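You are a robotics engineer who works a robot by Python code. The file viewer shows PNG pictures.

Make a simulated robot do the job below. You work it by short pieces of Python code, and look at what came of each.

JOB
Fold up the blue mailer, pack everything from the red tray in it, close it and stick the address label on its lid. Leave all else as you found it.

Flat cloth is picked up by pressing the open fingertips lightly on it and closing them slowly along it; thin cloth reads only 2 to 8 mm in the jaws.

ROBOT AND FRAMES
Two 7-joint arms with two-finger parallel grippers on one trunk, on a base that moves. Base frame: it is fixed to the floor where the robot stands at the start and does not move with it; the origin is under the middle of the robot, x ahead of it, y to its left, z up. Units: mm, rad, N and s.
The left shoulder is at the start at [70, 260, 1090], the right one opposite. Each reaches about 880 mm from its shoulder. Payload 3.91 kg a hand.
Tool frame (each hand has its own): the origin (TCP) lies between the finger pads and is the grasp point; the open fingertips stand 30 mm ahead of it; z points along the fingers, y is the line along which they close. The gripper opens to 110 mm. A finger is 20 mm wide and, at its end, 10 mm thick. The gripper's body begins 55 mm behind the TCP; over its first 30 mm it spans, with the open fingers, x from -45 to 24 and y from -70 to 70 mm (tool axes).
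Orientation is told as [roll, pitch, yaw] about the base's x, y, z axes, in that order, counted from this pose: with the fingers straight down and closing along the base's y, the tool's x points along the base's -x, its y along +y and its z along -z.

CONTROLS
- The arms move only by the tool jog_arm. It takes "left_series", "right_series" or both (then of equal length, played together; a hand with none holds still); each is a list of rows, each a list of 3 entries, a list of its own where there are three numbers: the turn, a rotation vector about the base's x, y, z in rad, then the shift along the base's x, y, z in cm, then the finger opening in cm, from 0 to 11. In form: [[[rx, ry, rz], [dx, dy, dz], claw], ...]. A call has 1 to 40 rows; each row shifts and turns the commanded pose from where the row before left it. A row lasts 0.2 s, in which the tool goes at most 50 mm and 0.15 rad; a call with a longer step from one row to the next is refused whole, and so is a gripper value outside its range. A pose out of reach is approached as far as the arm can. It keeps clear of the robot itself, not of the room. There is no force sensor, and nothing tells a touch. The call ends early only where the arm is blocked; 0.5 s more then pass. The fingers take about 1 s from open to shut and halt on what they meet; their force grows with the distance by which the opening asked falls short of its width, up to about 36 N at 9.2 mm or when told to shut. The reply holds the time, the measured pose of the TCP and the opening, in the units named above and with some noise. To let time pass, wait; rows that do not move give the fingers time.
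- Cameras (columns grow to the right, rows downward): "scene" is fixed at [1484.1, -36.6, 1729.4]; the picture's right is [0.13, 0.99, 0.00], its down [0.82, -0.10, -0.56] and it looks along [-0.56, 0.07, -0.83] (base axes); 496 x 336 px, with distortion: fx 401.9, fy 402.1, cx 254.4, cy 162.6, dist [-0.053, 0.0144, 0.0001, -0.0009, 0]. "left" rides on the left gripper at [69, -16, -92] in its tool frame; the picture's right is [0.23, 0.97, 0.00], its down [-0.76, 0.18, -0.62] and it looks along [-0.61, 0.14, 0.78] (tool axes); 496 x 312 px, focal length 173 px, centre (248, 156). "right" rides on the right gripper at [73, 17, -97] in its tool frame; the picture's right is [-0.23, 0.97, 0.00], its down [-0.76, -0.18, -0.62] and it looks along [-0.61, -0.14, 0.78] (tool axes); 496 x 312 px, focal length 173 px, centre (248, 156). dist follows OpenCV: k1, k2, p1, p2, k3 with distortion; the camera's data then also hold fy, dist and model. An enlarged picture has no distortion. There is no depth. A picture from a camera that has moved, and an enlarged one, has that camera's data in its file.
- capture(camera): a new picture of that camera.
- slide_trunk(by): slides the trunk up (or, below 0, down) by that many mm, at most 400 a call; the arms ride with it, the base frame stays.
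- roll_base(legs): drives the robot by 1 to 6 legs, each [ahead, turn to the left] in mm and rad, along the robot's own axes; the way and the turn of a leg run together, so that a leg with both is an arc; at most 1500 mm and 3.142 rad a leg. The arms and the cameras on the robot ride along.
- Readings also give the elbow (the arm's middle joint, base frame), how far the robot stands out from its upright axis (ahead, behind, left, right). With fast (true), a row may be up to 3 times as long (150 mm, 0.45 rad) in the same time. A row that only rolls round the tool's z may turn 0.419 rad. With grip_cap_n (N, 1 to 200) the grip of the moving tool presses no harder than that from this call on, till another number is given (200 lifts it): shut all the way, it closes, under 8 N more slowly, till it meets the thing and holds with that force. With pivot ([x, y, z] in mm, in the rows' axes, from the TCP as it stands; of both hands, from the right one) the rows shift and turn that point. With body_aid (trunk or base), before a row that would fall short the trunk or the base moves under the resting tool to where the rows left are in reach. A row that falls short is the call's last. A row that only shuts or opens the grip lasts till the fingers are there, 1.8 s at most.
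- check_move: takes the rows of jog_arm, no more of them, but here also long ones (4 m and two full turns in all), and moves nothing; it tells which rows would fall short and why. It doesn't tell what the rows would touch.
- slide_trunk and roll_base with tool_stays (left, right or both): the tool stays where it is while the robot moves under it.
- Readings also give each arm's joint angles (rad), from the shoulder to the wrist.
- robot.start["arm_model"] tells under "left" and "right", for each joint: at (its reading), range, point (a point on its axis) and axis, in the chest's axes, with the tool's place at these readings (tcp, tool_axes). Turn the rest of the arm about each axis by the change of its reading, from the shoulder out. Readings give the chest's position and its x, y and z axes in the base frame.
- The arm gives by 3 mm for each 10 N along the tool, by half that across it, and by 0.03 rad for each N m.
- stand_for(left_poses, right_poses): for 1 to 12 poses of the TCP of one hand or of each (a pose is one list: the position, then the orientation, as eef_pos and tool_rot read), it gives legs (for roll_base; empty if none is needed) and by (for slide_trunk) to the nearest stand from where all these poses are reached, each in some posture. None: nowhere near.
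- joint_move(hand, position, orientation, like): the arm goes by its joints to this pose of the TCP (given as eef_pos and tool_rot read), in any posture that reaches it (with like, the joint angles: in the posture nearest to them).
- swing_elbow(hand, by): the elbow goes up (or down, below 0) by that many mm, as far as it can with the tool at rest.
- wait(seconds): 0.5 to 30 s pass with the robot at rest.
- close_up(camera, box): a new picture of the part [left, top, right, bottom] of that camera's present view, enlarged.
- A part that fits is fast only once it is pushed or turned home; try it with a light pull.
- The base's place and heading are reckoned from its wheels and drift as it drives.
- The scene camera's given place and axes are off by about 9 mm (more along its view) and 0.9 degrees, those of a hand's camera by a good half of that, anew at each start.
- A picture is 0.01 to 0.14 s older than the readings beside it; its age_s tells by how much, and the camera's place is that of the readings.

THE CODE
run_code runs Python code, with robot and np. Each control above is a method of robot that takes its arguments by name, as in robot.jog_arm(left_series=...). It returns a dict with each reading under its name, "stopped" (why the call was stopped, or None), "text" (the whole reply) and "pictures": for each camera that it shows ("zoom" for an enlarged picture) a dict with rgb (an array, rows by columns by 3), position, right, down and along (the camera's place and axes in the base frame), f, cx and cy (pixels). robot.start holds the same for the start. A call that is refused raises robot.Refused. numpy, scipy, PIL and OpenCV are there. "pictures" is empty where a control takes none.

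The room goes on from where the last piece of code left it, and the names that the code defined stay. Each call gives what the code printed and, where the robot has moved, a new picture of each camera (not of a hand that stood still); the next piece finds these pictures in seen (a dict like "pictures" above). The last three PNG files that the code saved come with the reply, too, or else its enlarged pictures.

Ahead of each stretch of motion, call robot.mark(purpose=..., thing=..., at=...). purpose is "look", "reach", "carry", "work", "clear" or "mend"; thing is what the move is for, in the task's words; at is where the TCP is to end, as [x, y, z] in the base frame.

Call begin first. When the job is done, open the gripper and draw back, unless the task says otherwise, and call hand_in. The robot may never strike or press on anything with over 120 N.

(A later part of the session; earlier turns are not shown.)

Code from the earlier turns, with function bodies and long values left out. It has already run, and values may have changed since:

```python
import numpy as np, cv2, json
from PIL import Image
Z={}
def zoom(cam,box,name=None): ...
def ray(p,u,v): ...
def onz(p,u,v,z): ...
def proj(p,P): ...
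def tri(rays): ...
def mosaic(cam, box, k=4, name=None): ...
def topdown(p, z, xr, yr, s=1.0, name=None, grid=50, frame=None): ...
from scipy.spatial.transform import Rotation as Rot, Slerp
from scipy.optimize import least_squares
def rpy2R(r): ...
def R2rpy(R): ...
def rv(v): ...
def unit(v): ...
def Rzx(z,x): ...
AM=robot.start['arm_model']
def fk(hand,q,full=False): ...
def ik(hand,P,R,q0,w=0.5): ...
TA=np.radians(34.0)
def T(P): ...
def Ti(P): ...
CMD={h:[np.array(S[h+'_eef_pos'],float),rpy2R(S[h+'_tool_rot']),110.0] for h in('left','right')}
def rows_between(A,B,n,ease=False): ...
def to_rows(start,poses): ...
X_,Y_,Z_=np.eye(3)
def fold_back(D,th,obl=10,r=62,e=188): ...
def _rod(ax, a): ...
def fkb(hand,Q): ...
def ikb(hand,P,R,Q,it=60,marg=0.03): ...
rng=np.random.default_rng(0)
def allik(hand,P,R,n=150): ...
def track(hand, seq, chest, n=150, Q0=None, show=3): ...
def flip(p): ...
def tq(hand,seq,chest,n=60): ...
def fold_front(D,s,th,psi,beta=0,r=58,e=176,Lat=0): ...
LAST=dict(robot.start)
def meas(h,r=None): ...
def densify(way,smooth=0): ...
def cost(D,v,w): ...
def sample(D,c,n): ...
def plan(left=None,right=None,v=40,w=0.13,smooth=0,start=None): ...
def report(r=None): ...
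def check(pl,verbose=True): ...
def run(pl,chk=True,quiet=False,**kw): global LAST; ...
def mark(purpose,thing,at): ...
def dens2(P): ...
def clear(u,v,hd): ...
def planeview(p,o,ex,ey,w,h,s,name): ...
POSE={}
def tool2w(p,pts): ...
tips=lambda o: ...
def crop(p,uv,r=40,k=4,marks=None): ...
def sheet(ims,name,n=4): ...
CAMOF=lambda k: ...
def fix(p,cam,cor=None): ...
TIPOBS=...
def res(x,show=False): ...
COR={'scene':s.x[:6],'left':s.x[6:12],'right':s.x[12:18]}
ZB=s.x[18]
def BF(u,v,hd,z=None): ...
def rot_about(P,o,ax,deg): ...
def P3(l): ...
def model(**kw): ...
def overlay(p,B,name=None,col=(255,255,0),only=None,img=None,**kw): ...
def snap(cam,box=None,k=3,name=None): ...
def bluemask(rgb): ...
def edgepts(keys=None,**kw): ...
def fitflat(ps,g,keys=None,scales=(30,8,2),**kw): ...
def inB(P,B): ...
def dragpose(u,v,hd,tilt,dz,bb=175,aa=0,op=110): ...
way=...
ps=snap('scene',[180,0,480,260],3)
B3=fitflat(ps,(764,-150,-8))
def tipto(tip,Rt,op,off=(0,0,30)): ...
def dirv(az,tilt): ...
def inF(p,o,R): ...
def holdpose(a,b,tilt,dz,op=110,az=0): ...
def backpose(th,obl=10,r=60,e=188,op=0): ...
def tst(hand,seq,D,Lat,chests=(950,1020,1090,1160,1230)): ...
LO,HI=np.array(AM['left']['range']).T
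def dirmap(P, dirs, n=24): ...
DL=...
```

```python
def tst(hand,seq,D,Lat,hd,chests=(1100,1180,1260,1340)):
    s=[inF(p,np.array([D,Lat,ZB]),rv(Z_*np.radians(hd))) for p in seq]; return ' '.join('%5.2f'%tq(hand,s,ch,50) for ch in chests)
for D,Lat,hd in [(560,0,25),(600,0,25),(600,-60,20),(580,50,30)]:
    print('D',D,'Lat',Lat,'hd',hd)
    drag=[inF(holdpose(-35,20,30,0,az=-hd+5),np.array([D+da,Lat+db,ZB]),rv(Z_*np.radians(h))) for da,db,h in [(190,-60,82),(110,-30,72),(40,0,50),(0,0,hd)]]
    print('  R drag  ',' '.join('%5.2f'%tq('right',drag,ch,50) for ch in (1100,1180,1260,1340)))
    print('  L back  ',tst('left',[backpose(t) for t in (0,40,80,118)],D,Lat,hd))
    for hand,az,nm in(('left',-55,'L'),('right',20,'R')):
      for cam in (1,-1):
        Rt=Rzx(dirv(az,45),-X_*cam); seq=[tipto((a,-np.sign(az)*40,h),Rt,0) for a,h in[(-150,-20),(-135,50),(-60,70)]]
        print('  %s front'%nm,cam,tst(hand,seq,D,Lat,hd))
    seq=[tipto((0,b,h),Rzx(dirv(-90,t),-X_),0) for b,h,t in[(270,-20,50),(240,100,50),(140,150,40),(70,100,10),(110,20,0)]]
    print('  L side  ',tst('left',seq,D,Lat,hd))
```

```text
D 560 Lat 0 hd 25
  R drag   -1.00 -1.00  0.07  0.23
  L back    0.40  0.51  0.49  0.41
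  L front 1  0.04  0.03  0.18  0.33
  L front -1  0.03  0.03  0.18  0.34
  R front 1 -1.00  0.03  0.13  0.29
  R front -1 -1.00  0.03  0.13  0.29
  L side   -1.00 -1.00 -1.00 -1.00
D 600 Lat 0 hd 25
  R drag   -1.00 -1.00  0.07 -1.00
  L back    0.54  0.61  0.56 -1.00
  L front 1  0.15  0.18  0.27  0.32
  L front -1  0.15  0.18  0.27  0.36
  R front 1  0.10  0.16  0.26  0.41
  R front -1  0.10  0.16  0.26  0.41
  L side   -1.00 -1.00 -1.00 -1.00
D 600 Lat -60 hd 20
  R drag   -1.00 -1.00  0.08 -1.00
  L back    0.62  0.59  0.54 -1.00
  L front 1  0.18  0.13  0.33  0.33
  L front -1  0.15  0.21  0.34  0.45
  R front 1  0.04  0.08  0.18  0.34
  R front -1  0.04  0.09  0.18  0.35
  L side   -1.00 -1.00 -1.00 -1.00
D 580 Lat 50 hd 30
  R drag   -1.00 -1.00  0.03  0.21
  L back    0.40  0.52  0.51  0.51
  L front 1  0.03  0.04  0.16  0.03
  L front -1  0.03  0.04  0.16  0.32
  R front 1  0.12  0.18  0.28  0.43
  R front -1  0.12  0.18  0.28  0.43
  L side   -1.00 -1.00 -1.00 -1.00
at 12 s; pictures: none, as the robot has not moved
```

```python
for D,Lat,hd in [(580,0,25),(580,0,0),(580,0,-20),(580,80,0)]:
  for cam in (1,-1):
    seq=[tipto((0,b,h),Rzx(dirv(-90,t),-X_*cam),0) for b,h,t in[(270,-20,50),(240,100,50),(140,150,40),(70,100,10),(110,20,0)]]
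    print(D,Lat,hd,'cam front' if cam==1 else 'cam far  ',tst('left',seq,D,Lat,hd))
seq=[tipto((0,b,h),Rzx(dirv(-90,t),X_),0) for b,h,t in[(270,-20,50),(240,100,50),(140,150,40),(70,100,10),(110,20,0)]]
track('left',[inF(p,np.array([580,0,ZB]),rv(Z_*np.radians(20))) for p in seq],1260,100);
track('left',[inF(backpose(t),np.array([580,0,ZB]),rv(Z_*np.radians(20))) for t in (0,40,80,118)],1260,100);
for cam in (0,1):
  drag=[inF(holdpose(-35,20,25,0,az=-10),np.array([580+da,db,ZB]),rv(Z_*np.radians(h))) for da,db,h in [(190,-60,82),(110,-30,72),(40,0,50),(0,0,20)]]
  track('right',[flip(p) if cam else p for p in drag],1260,100);
ph=snap('scene',[370,0,480,110],6,'ms2')
```

```text
580 0 25 cam front -1.00 -1.00 -1.00 -1.00
580 0 25 cam far    0.27  0.26  0.32  0.37
580 0 0 cam front  0.04  0.16  0.06  0.26
580 0 0 cam far    0.33  0.39  0.29  0.29
580 0 -20 cam front  0.13 -1.00 -1.00 -1.00
580 0 -20 cam far    0.04 -1.00 -1.00 -1.00
580 80 0 cam front  0.22  0.05  0.16  0.20
580 80 0 cam far    0.29  0.36  0.35  0.36
  ok 29 of 29 best margin 0.38
     [ 1.37  1.12 -2.01  1.89 -0.25  0.19 -0.54] [ 254.  588. 1209.]
     [ 1.63  1.15 -1.92  2.07 -0.47  0.17 -0.3 ] [ 252.  593. 1261.]
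     [ 1.8   0.8  -1.85  2.03 -0.7   0.08  0.05] [ 349.  511. 1317.]
     [ 1.87  0.23 -1.97  1.63 -1.05  0.24  0.22] [ 431.  318. 1360.]
     [ 1.77  0.16 -2.09  1.57 -1.08  0.19  0.18] [ 443.  295. 1319.]
  ok 24 of 58 best margin 0.52
     [ 0.96  0.53 -1.43  0.67 -0.1   1.28 -0.65] [ 352.  425. 1067.]
     [ 1.08  0.72 -1.65  1.09  0.13  0.96 -1.1 ] [ 337.  487. 1113.]
     [ 1.21  0.85 -1.89  1.44  0.28  0.62 -1.72] [ 321.  525. 1156.]
     [ 1.23  0.9  -2.04  1.65  0.45  0.37 -2.42] [ 308.  538. 1161.]
  ok 8 of 34 best margin 0.07
     [ 1.1  -0.26  0.35  0.6   0.29 -1.5  -1.52] [ 411. -173. 1118.]
     [ 0.74 -0.33 -0.03  1.26  0.58 -1.77 -1.42] [ 333. -137. 1016.]
     [ 0.56 -0.19 -0.57  1.61  0.85 -1.83 -0.88] [ 288. -173.  962.]
     [ 0.73 -0.   -1.15  1.7   1.03 -1.93 -0.01] [ 332. -230.  988.]
  ok 9 of 54 best margin 0.12
     [ 1.56 -0.01 -2.45  0.56 -0.41  0.82 -1.63] [ 448. -237. 1233.]
     [ 1.68  0.18 -2.2   1.26 -0.57  0.23 -1.41] [ 446. -303. 1283.]
     [ 1.68  0.15 -2.08  1.62 -0.76 -0.22 -0.83] [ 447. -290. 1287.]
     [ 1.66 -0.03 -2.01  1.69 -1.11 -0.39 -0.05] [ 447. -222. 1282.]
at 12 s; pictures: ms2.png
```

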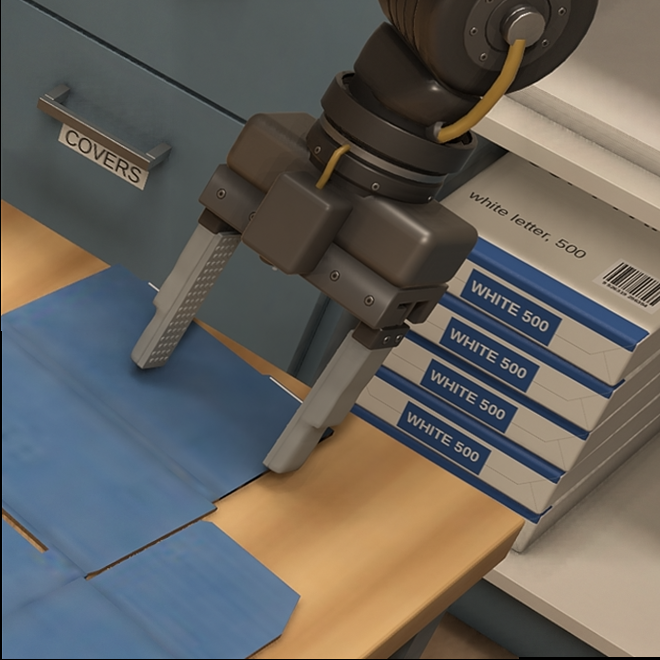

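```python
def sync(r=None):
    global LAST
    if r is not None: LAST=r
    for h in('left','right'):
        m=meas(h); CMD[h]=[m[0],m[1],CMD[h][2]]
mark('clear','blue mailer',CMD['left'][0]+[0,0,160])
r=robot.slide_trunk(by=160); LAST=r; report(); sync()
pl_=snap('left',[0,0,496,312],3,'ml3'); pr_=snap('right',[0,0,496,312],3,'mr3')
```

```text
left [ 636.1  537.8 1087.7] err [  2.6   0.  159.7] rot err [ 0.    -0.001  0.003] open 79.6 q [ 1.94  0.67 -2.47  0.68 -1.13  1.    0.59] elb [ 364.  482. 1337.]
  right [ 421.  -168.7 1269.1] err [  1.    1.3 159.1] rot err [-0.     0.003 -0.002] open 110.2 q [ 2.7   0.3  -1.87  2.47 -1.28  0.18 -2.44] elb [ 237. -341. 1581.]
  t 14.6 chest [0.1, 1.0, 1249.2] stopped None
at 15 s; pictures: scene, right, left, ml3.png, mr3.png
```

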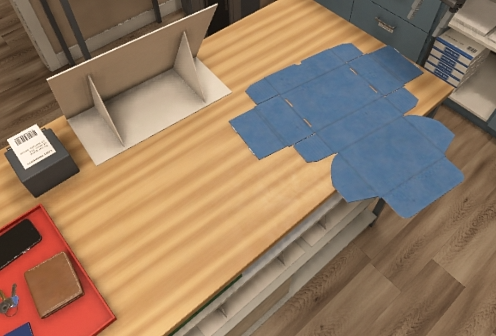

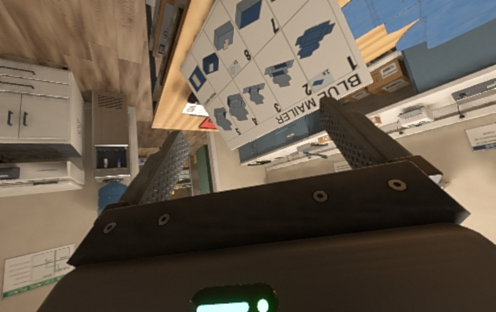

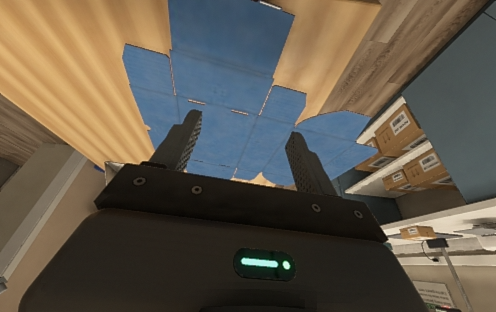

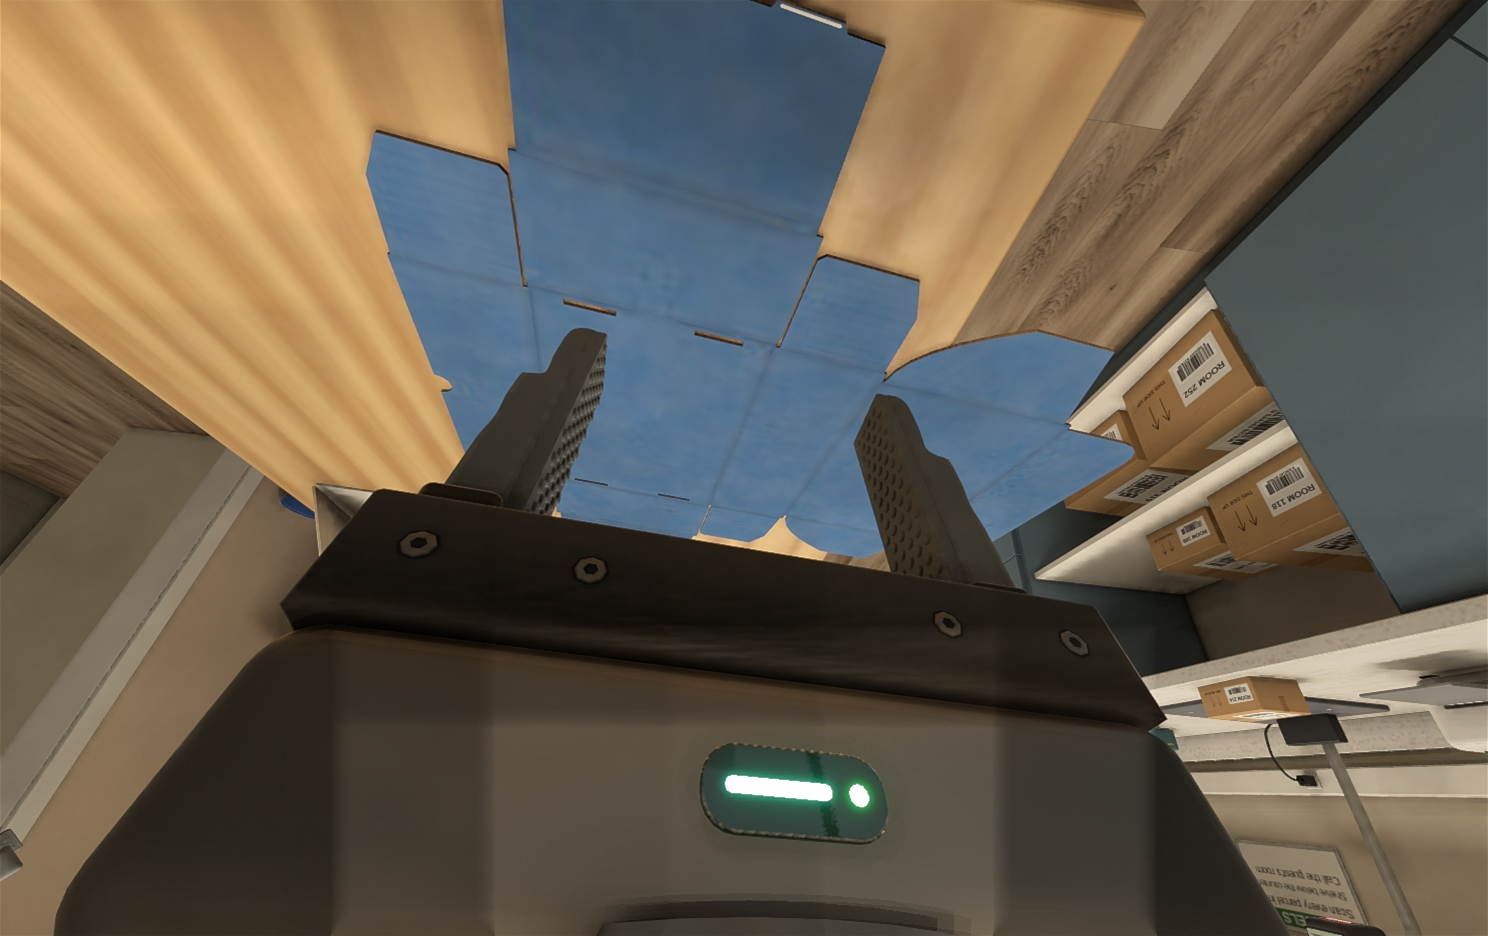

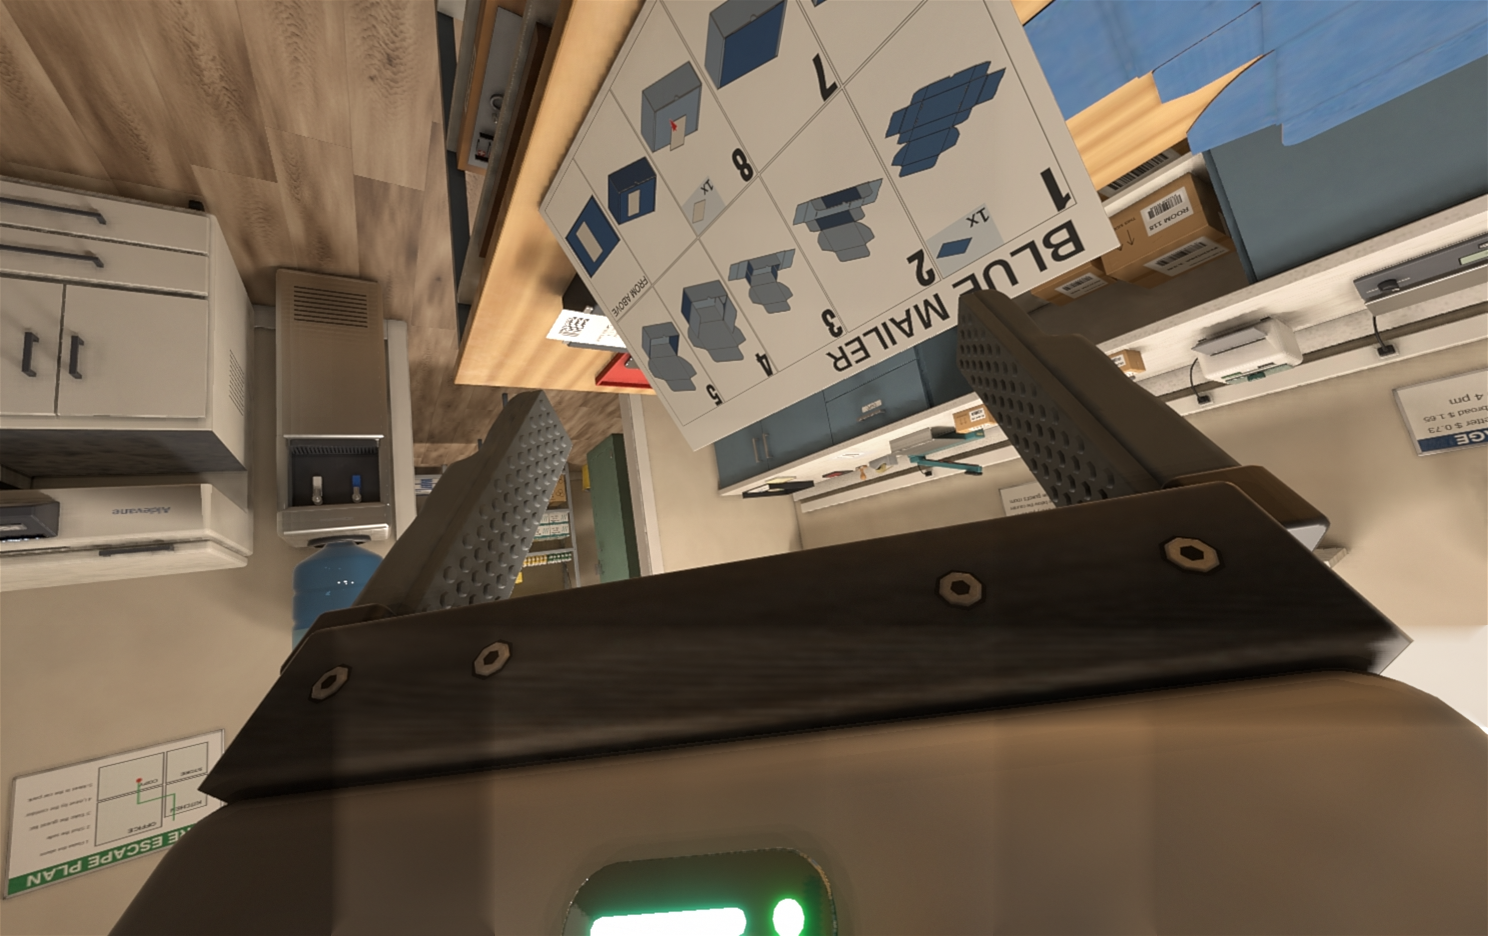

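```python
ps=snap('scene',[210,25,480,235],5,'ms3');B3=fitflat(ps,B3,scales=(4,2));overlay(ps,BF(*B3),'o1')
overlay(pl_,BF(*B3),'o2')
pr_=snap('right',[320,0,496,80],6,'mr4');overlay(pr_,BF(*B3),'o3')
p=fix(Z['mr3'],'right')
for uv in [(457,382),(570,390),(540,60)]: print(T(onz(p,*uv,900)).round(0))
for uv in [(597,385),(655,393)]: print('tray',T(onz(p,*uv,920)).round(0))
for uv in [(205,200),(0,175),(277,268),(378,280)]: print('floor',T(onz(p,*uv,0)).round(0))
```

```text
fit [ 749.4 -162.8   -8.6] median res 1.97 inl 0.52
[  299. -1276.   900.]
[  501. -1282.   900.]
[ 292. -612.  900.]
tray [  527. -1198.   920.]
tray [  658. -1221.   920.]
floor [ -224. -2210.     0.]
floor [ -617. -2271.     0.]
floor [ -106. -2539.     0.]
floor [  192. -2519.     0.]
at 15 s; pictures: o2.png, mr4.png, o3.png
```

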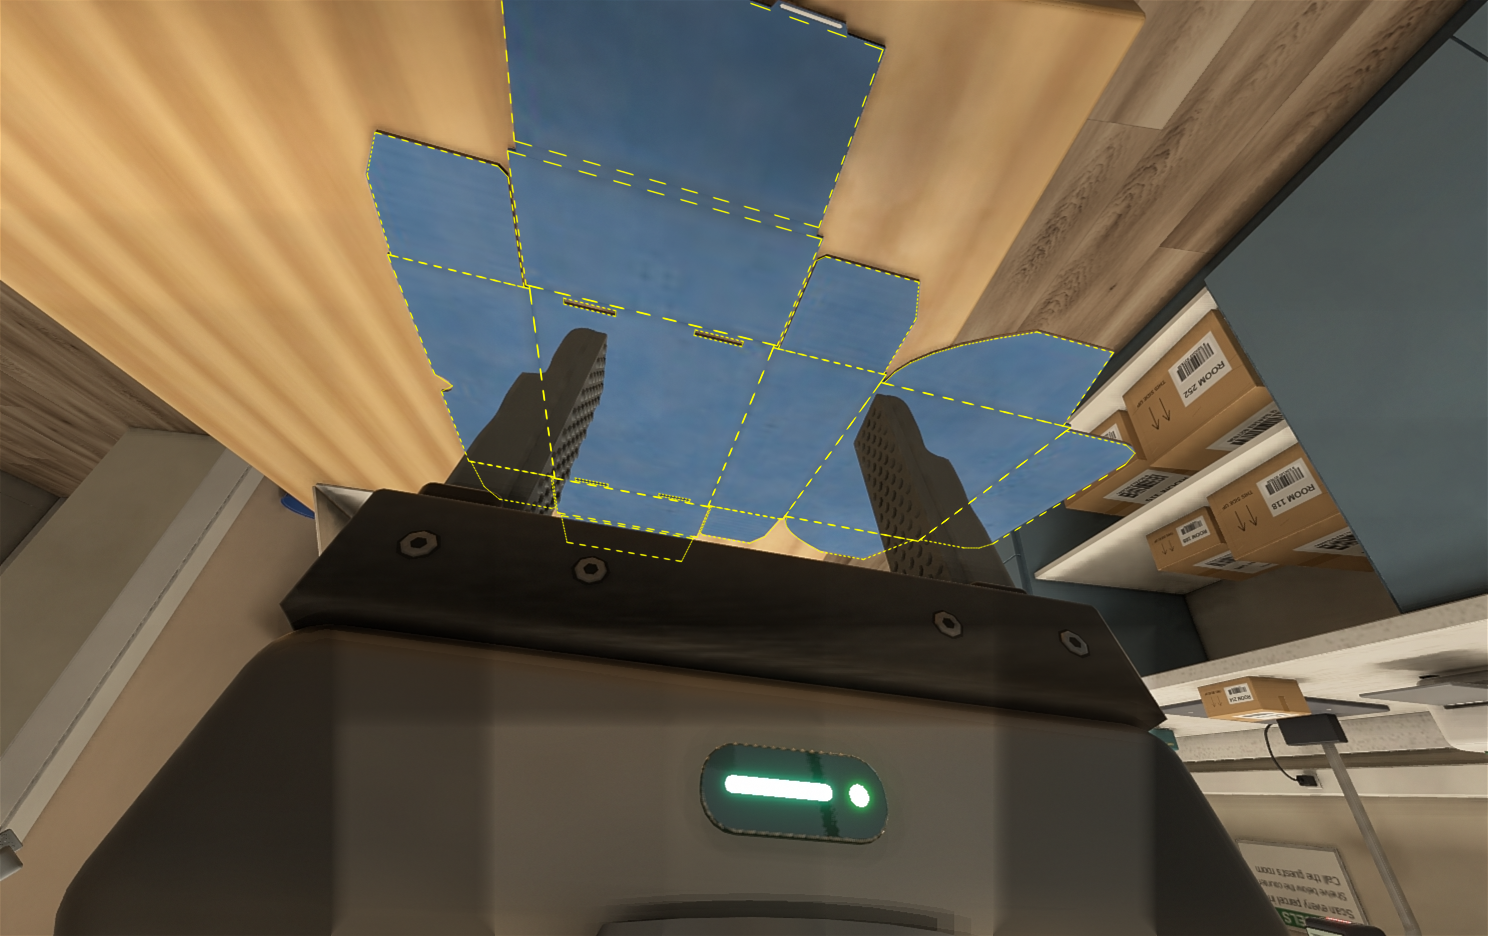

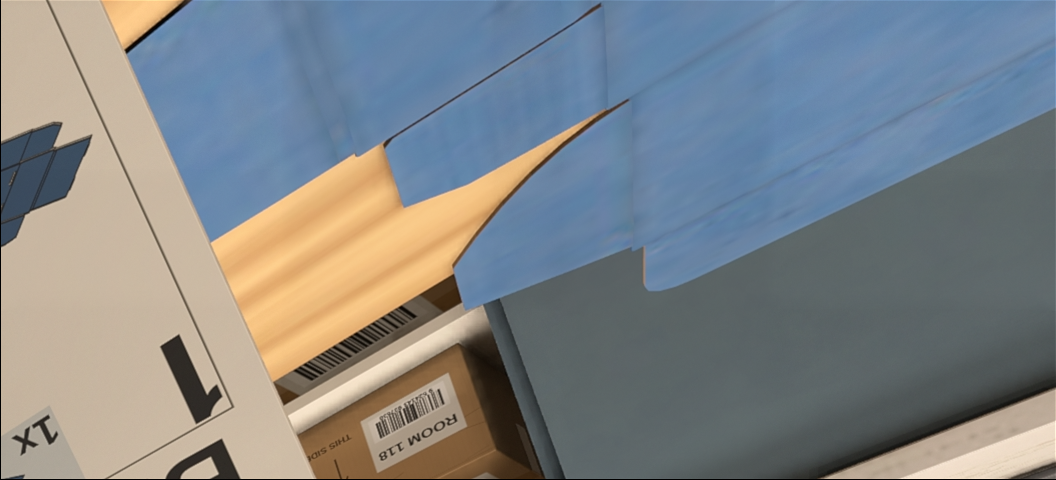

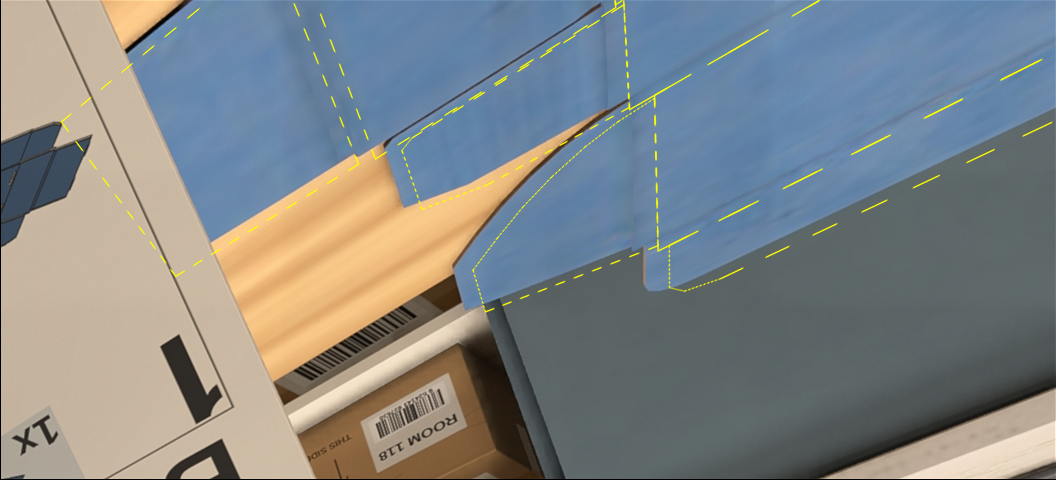

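```python
o,R=BF(*B3)
ROBS=[('mr4',o+R@np.array([a,b,0]),uv) for (a,b),uv in [((147,-200),(402,207)),((235,-188.5),(454,266)),((291.5,-188.5),(465,310)),((325,-114.5),(633,250)),((167.5,-114.5),(630,100)),((84,-123),(602,6))]]
def resR(x):
    r=[]
    for im,P,uv in ROBS: r+=list((proj(fix(Z[im],'right',x),P)-uv)/3)
    for im,ps_,j,uv in TIPOBS:
        if im=='mr0':
            w,tz,oo=9.53,29.96,111.4;t=[(w,-oo/2,tz),(-w,-oo/2,tz),(w,oo/2,tz),(-w,oo/2,tz)][j]
            r+=list((proj(fix(Z[im],'right',x),tool2w(POSE[ps_],t))-uv)/1.5)
    return np.r_[r,x[:3]/8,x[3:]/0.015]
s=least_squares(resR,COR['right'],x_scale='jac');print(s.x.round(4),s.fun.round(1));COR['right']=s.x
tL=[np.array([450,110,1130.]),Rzx(dirv(-80,45),X_),30]
tR=[np.array([470,-160,1190.]),Rzx(dirv(72,25),rv(Z_*np.radians(72))@X_),110]
pl=plan(left=[tL],right=[tR],w=0.145,v=45);check(pl)
print(np.degrees(Rot.from_matrix(tR[1]@CMD['right'][1].T).as_rotvec()),np.degrees(Rot.from_matrix(tL[1]@CMD['left'][1].T).as_rotvec()))
def simq(hand,pl,q=None):
    # follow a plan with my own IK from the present posture
    o=np.array(LAST['chest position']);A=np.array(LAST['chest axes']).T;Q=np.array([LAST[hand+'_joint angles'] if q is None else q]);worst=0
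    for p in pl[hand]:
        Q,e,pts=ikb(hand,A.T@(p[0]-o),A.T@p[1],Q,it=14);worst=max(worst,e[0])
    print(hand,'end q',Q[0].round(2),'elbow',(A@pts[0,3]+o).round(0),'worst err',round(worst,1));return Q[0]
simq('left',pl);simq('right',pl)
```

```text
[-3.4848  2.3986  4.6052 -0.0052  0.0108  0.0081] [ 0.3  0.2 -0.5  0.7 -0.1 -0.1  0.2  0.1  0.3 -0.4 -0.2 -0.3  0.2  0.2
 -0.1 -0.1  0.3 -0.1 -0.4  0.  -0.4  0.3  0.6 -0.3  0.7  0.5]
check(15 rows): every row is in reach
[ 64.49214727  37.09036822 -83.74160085] [ -1.48048812 -57.87815169 -97.2022301 ]
left end q [ 1.96  0.81 -1.85  2.25 -0.62  0.13  0.04] elbow [ 334.  516. 1347.] worst err 0.0
right end q [ 2.25  0.7  -1.89  2.11 -0.95  0.41 -1.25] elbow [ 315. -480. 1437.] worst err 0.0
at 15 s; pictures: scene
```

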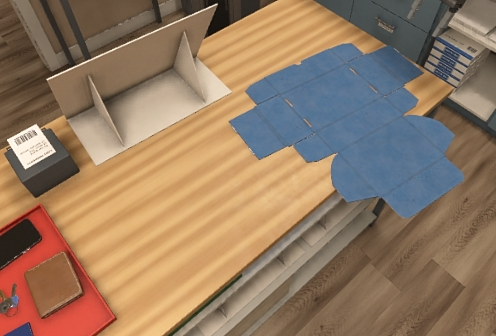

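```python
tL=[np.array([500,100,1150.]),Rzx(dirv(-80,25),X_),30]
tR=[np.array([450,-170,1210.]),Rzx(dirv(72,25),rv(Z_*np.radians(72))@X_),110]
pl=plan(left=[tL],right=[tR],w=0.145,v=45);simq('left',pl);simq('right',pl)
mark('clear','blue mailer',tL[0])
r=run(pl);print(r['stands out'],r['robot x, y, heading'])
```

```text
left end q [ 2.13  0.52 -1.93  1.96 -0.86  0.38  0.04] elbow [ 366.  423. 1423.] worst err 0.0
right end q [ 2.32  0.74 -1.88  2.16 -0.96  0.46 -1.21] elbow [ 295. -492. 1447.] worst err 0.0
  left [ 498.8   98.9 1152.1] err [-1.2 -1.1  2.1] rot err [ 0.002  0.001 -0.005] open 29.8 q [ 2.12  0.52 -1.91  1.96 -0.87  0.37  0.04] elb [ 364.  424. 1421.]
  right [ 449.2 -171.2 1210.5] err [-0.8 -1.2  0.5] rot err [-0.     0.    -0.001] open 110.2 q [ 2.31  0.74 -1.87  2.16 -0.97  0.46 -1.22] elb [ 298. -495. 1444.]
  t 18.8 chest [0.7, 0.3, 1250.0] stopped None
[591.0, 284.0, 496.0, 567.0] [1.5, 1.1, 0.001]
at 19 s; pictures: scene, right, left
```

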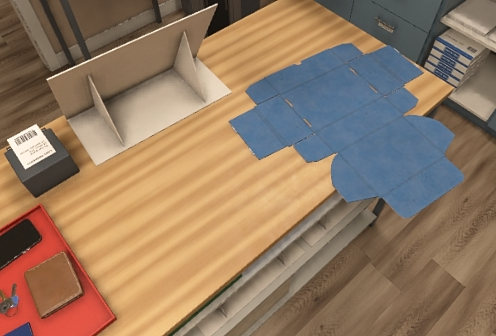

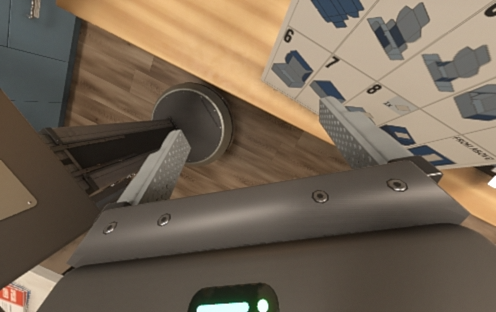

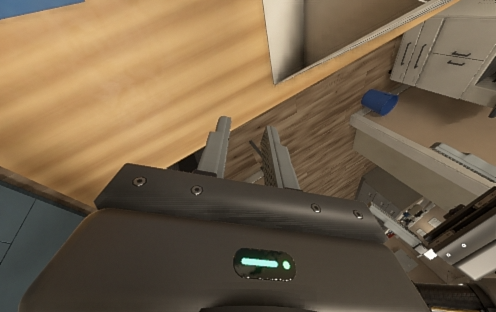

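```python
mark('reach','blue mailer',np.r_[Ti([640,140]),1210])
r=robot.roll_base(legs=[[0,2.513],[715,-1.92],[550,0],[-141,-1.571]]);print(r['text']);sync(r)
b=r['robot x, y, heading'];print(T(b[:2]),np.degrees(b[2]-TA))
```

```text
time: 28.0
left_eef_pos: [-255.3, 439.5, 1152.4]
left_tool_rot: [0.427, 0.065, -1.212]
left_opening: 29.8
left_joint angles: [2.138, 0.517, -1.923, 1.963, -0.86, 0.382, 0.04]
left_elbow: [-517.6, 209.5, 1424.9]
right_eef_pos: [16.2, 480.7, 1209.5]
right_tool_rot: [-0.002, 0.438, 0.017]
right_opening: 110.2
right_joint angles: [2.313, 0.742, -1.868, 2.162, -0.972, 0.463, -1.213]
right_elbow: [370.7, 442.9, 1445.3]
trunk travel left (down, up): [-760.0, 180.0]
robot x, y, heading: [2.9, 1.7, 1.901]
stands out: [592.0, 284.0, 495.0, 568.0]
chest position: [-0.7, 0.0, 1250.0]
chest axes: [[-0.3248, 0.9458, -0.0002], [-0.9458, -0.3248, 0.0], [0.0, 0.0002, 1.0]]
stopped in leg 1: the robot was blocked (the scanner: something stands in the base's way); the commanded pose is now the measured one
[ 3.3548369  -0.21229555] 74.91927685436949
at 28 s; pictures: scene, right, left
```

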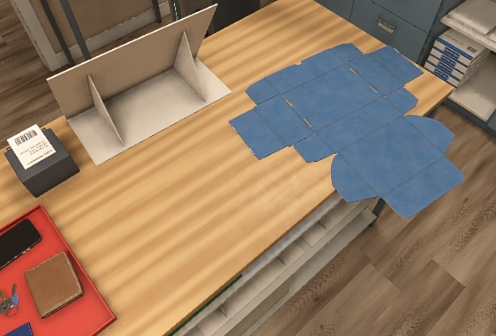

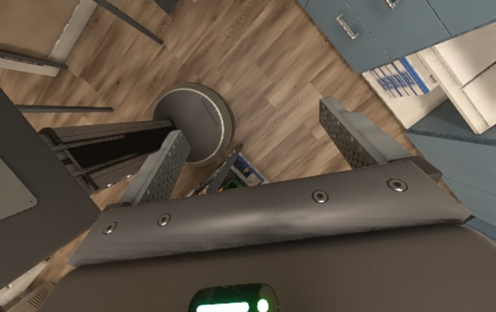

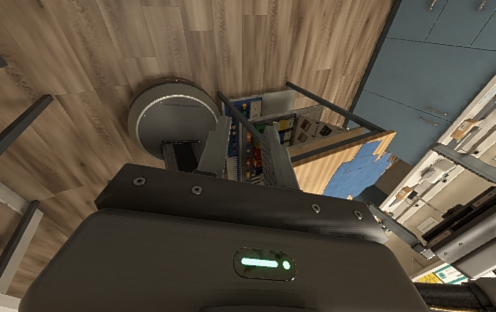

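```python
pl_=snap('left',[0,0,496,312],3,'ml5'); pr_=snap('right',[0,0,496,312],3,'mr5');ps=snap('scene',[0,0,330,110],4,'ms5')
```

```text
at 28 s; pictures: ml5.png, mr5.png, ms5.png
```

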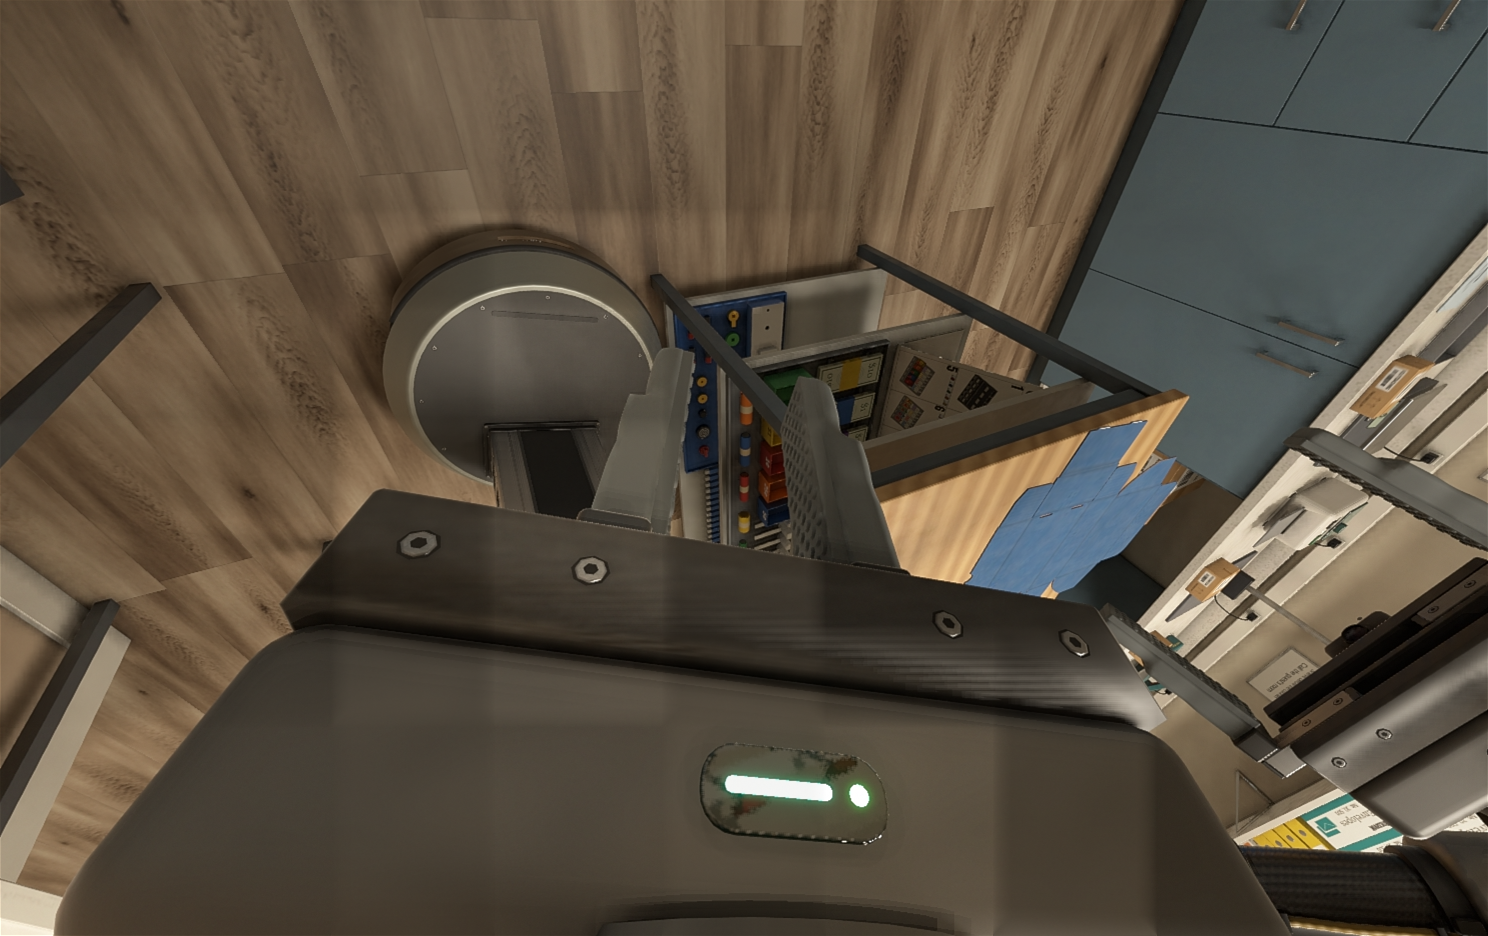

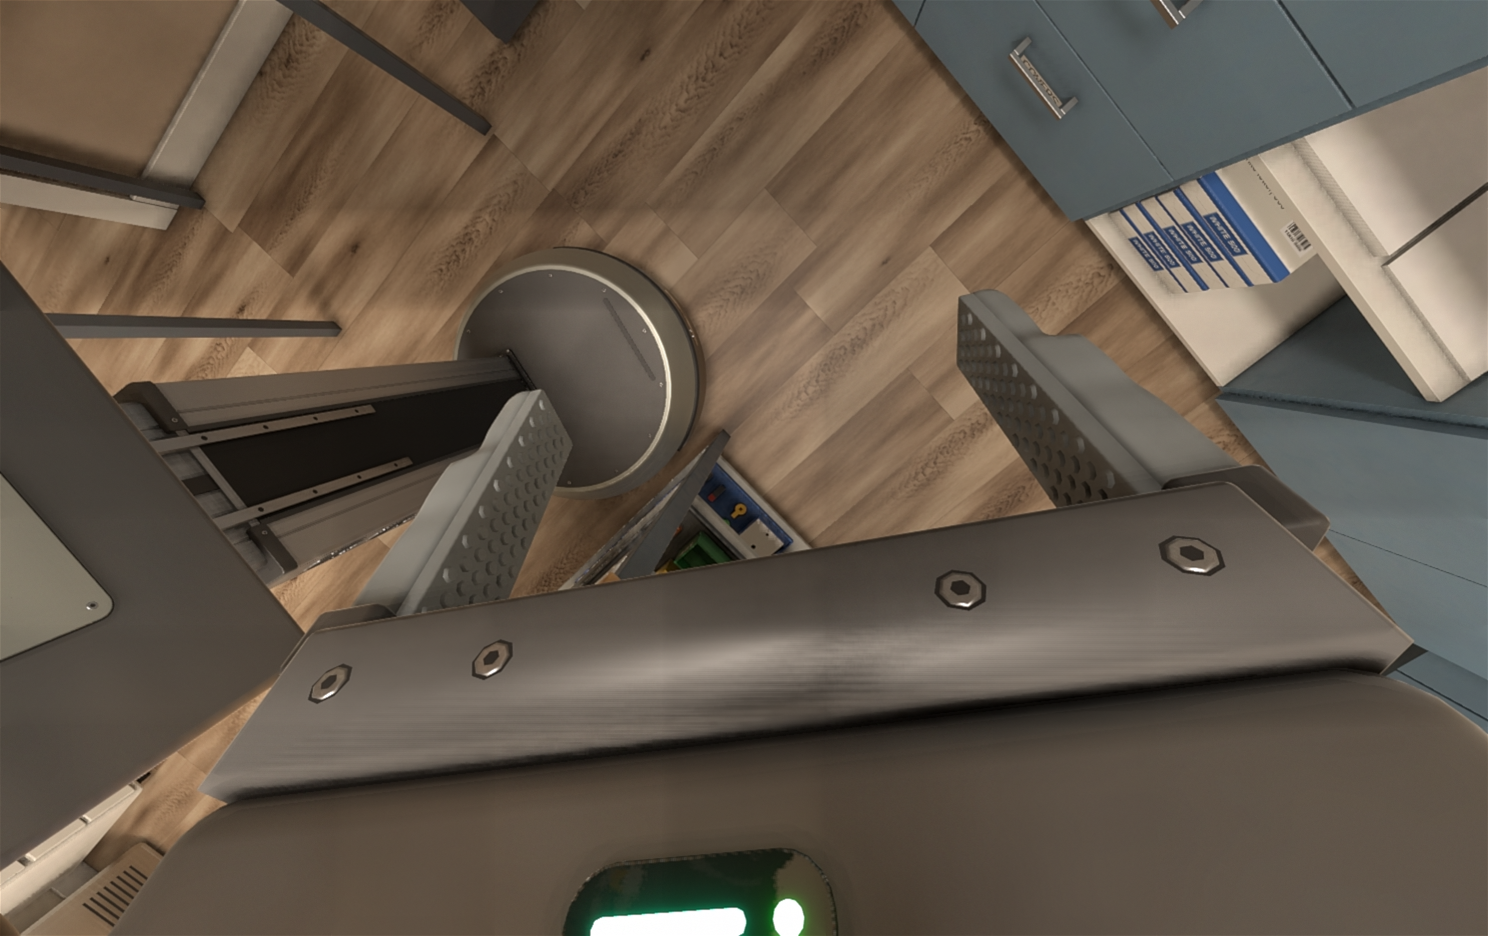

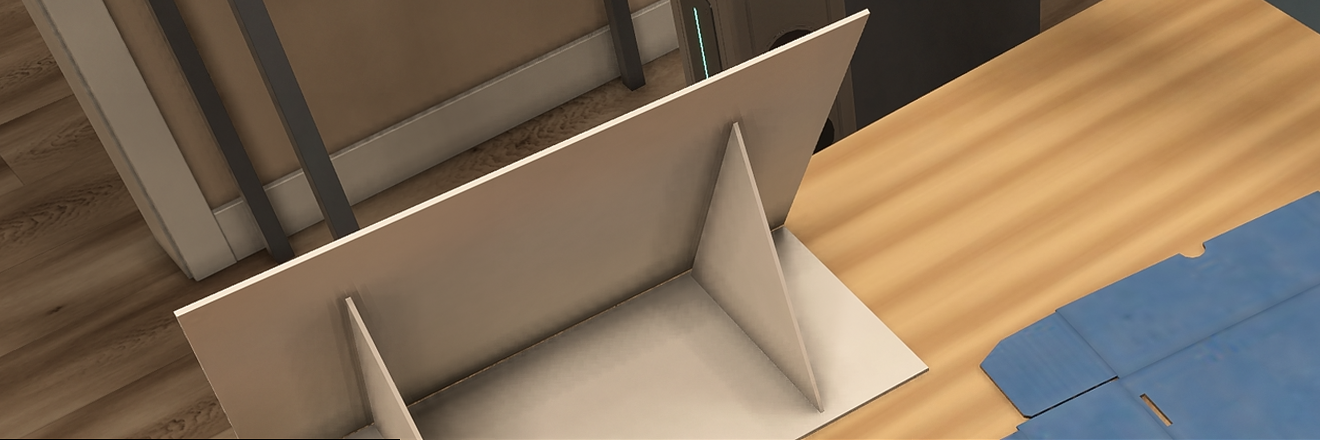

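```python
fr=((0,0),TA)
a=topdown(pl_,0,(-1200,1300),(-1000,1300),0.4,None,200,fr);b=topdown(pr_,0,(-1200,1300),(-1000,1300),0.4,None,200,fr)
Image.fromarray(np.hstack([a,b])).save('o1.png')
for nm,uv in dict(leg1=(160,297),leg2=(118,605),leg3=(330,545),tleg=(655,277),tleg2=(862,247),dark=(20,190)).items(): print('L',nm,T(onz(pl_,*uv,0)).round(0))
for nm,uv in dict(leg1=(490,130),leg2=(203,203),leg3=(341,330),tleg=(727,432),dark=(507,42)).items(): print('R',nm,T(onz(pr_,*uv,0)).round(0))
for z in (150,200,250,300): print(z,[T(onz(pl_,*uv,z)).round(0)[:2] for uv in [(385,370),(520,250),(660,340),(490,485)]])
for z in (250,300,350): print('col',z,[T(onz(pl_,*uv,z)).round(0)[:2] for uv in [(485,425),(600,422)]])
Image.fromarray(seen['left']['rgb']).save('tmp.png') if False else None
```

```text
L leg1 [-571.  224.    0.]
L leg2 [-1023.  -429.     0.]
L leg3 [-599. -424.    0.]
L tleg [330. 121.   0.]
L tleg2 [942. 112.   0.]
L dark [-636.  401.    0.]
R leg1 [-557.  242.    0.]
R leg2 [-1009.  -407.     0.]
R leg3 [-570. -410.    0.]
R tleg [337. 127.   0.]
R dark [-635.  409.    0.]
150 [array([-266.,   82.]), array([ 34., 268.]), array([285.,  30.]), array([-175., -255.])]
200 [array([-255.,  105.]), array([ 32., 282.]), array([271.,  56.]), array([-167., -216.])]
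250 [array([-243.,  129.]), array([ 30., 297.]), array([258.,  81.]), array([-160., -178.])]
300 [array([-231.,  152.]), array([ 28., 312.]), array([244., 107.]), array([-152., -139.])]
col 250 [array([-124.,  -26.]), array([ 99., -86.])]
col 300 [array([-119.,    5.]), array([ 94., -52.])]
col 350 [array([-113.,   36.]), array([ 88., -18.])]
at 28 s; pictures: o1.png
```

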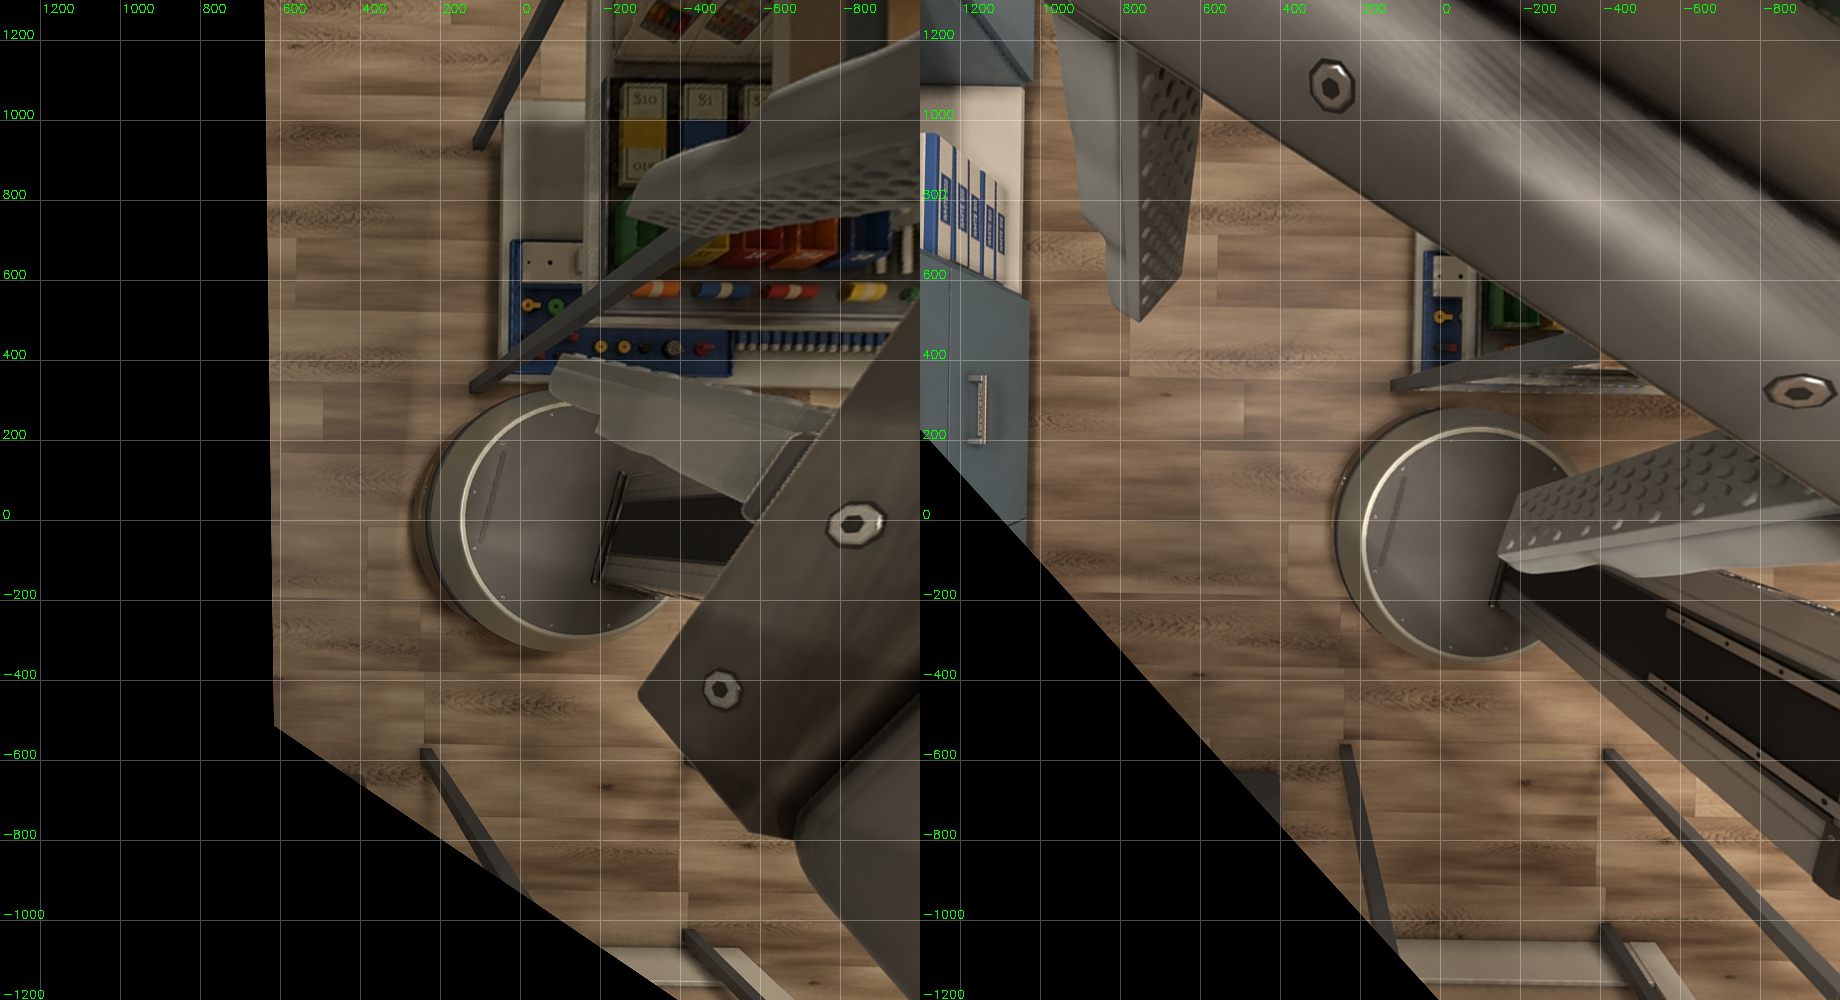

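```python
def height_at(p,uv,xy):
    o,d=ray(p,*uv); t=((np.array(xy)-o[:2])@d[:2])/(d[:2]@d[:2]); P=o+t*d; return P[2].round(0),np.linalg.norm(P[:2]-xy).round(0)
print(height_at(pr_,(45,325),Ti([-582,-420])),height_at(pl_,(0,440),Ti([-575,240])),height_at(pr_,(300,0),Ti([-570,245])),height_at(pr_,(0,158),Ti([-1020,-420])))
for k in range(7): pass
o=np.array(LAST['chest position']);A=np.array(LAST['chest axes']).T
for h in('left','right'):
    P,R,ptsj=fk(h,np.array(LAST[h+'_joint angles']),True); print(h,[T(A@p+o).round(0) for p in ptsj[1:]+[P]])
print(robot.stand_for(right_poses=[list(np.r_[Ti([721,-111]),930])+[0,0,0]])['text'])
```

```text
(np.float64(555.0), np.float64(4.0)) (np.float64(477.0), np.float64(4.0)) (np.float64(480.0), np.float64(5.0)) (np.float64(341.0), np.float64(5.0))
left [array([-234.,  135., 1250.]), array([-266.,  230., 1303.]), array([-313.,  462., 1425.]), array([ -84.,  490., 1388.]), array([ -46.,  515., 1325.]), array([ -23.,  513., 1275.]), array([  34.,  508., 1153.])]
right [array([ 269.,    0., 1250.]), array([ 359.,   40., 1307.]), array([ 553.,  158., 1445.]), array([ 365.,  297., 1440.]), array([ 349.,  346., 1382.]), array([ 330.,  359., 1332.]), array([ 282.,  390., 1210.])]
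legs: []
by: 0.0
at 28 s; pictures: scene
```

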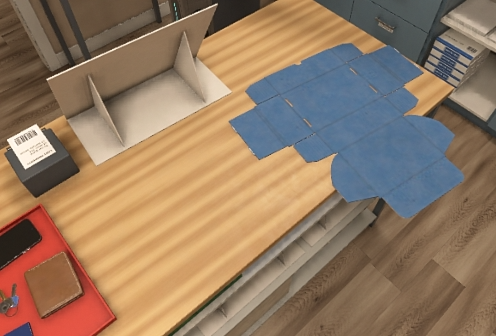

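```python
mark('mend','blue mailer',np.r_[Ti([640,140]),1210])
r=robot.roll_base(legs=[[-115,0.0],[0,0.263],[250,0],[570,-1.571]]);print(r['text']);sync(r)
b=r['robot x, y, heading'];print(T(b[:2]),np.degrees(b[2]-TA))
```

```text
time: 35.8
left_eef_pos: [354.1, 962.5, 1152.0]
left_tool_rot: [0.427, 0.067, -2.514]
left_opening: 29.8
left_joint angles: [2.136, 0.517, -1.922, 1.962, -0.862, 0.38, 0.04]
left_elbow: [59.5, 1153.9, 1427.7]
right_eef_pos: [465.2, 713.0, 1209.7]
right_tool_rot: [0.001, 0.436, -1.283]
right_opening: 110.2
right_joint angles: [2.311, 0.742, -1.864, 2.164, -0.972, 0.461, -1.211]
right_elbow: [523.6, 359.6, 1445.7]
trunk travel left (down, up): [-760.0, 180.0]
robot x, y, heading: [-3.4, 598.7, 0.603]
stands out: [592.0, 284.0, 494.0, 568.0]
chest position: [-1.9, 598.5, 1248.7]
chest axes: [[0.8241, 0.5664, -0.0006], [-0.5664, 0.8241, 0.0003], [0.0007, 0.0001, 1.0]]
cut short: leg 4
[331.97006356 498.24605056] 0.5493550463886362
at 36 s; pictures: scene, right, left
```

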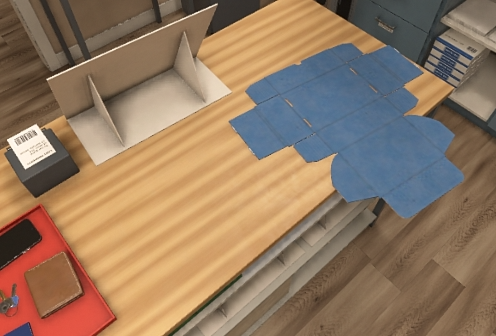

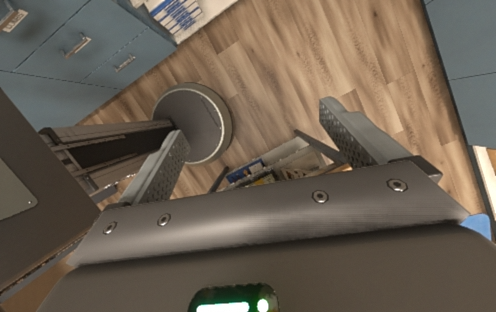

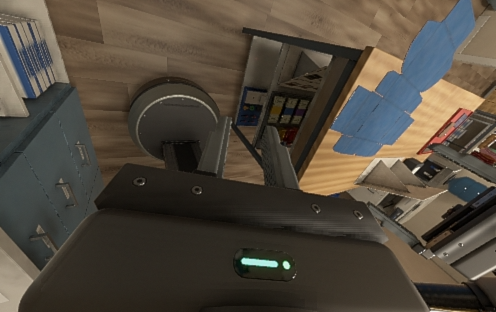

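```python
pl_=snap('left',[380,60,496,200],6,'ml6')
mark('reach','blue mailer',np.r_[Ti([640,140]),1210])
r=robot.roll_base(legs=[[565,-0.01],[-141,-1.571]]);print(r['text']);sync(r)
b=r['robot x, y, heading'];print(T(b[:2]),np.degrees(b[2]-TA))
```

```text
time: 43.3
left_eef_pos: [677.2, 568.2, 1152.9]
left_tool_rot: [0.429, 0.066, 2.182]
left_opening: 29.8
left_joint angles: [2.136, 0.517, -1.922, 1.962, -0.862, 0.382, 0.04]
left_elbow: [871.6, 855.8, 1425.8]
right_eef_pos: [423.7, 460.1, 1210.0]
right_tool_rot: [-0.001, 0.437, -2.872]
right_opening: 110.2
right_joint angles: [2.309, 0.742, -1.864, 2.162, -0.974, 0.461, -1.215]
right_elbow: [71.0, 411.1, 1444.3]
trunk travel left (down, up): [-760.0, 180.0]
robot x, y, heading: [319.3, 928.8, -0.989]
stands out: [592.0, 284.0, 494.0, 568.0]
chest position: [319.8, 930.2, 1250.0]
chest axes: [[0.5508, -0.8346, -0.0001], [0.8346, 0.5508, 0.0004], [-0.0003, -0.0003, 1.0]]
[784.09006566 591.45980331] -90.66552593843842
at 43 s; pictures: scene, right, left, ml6.png
```

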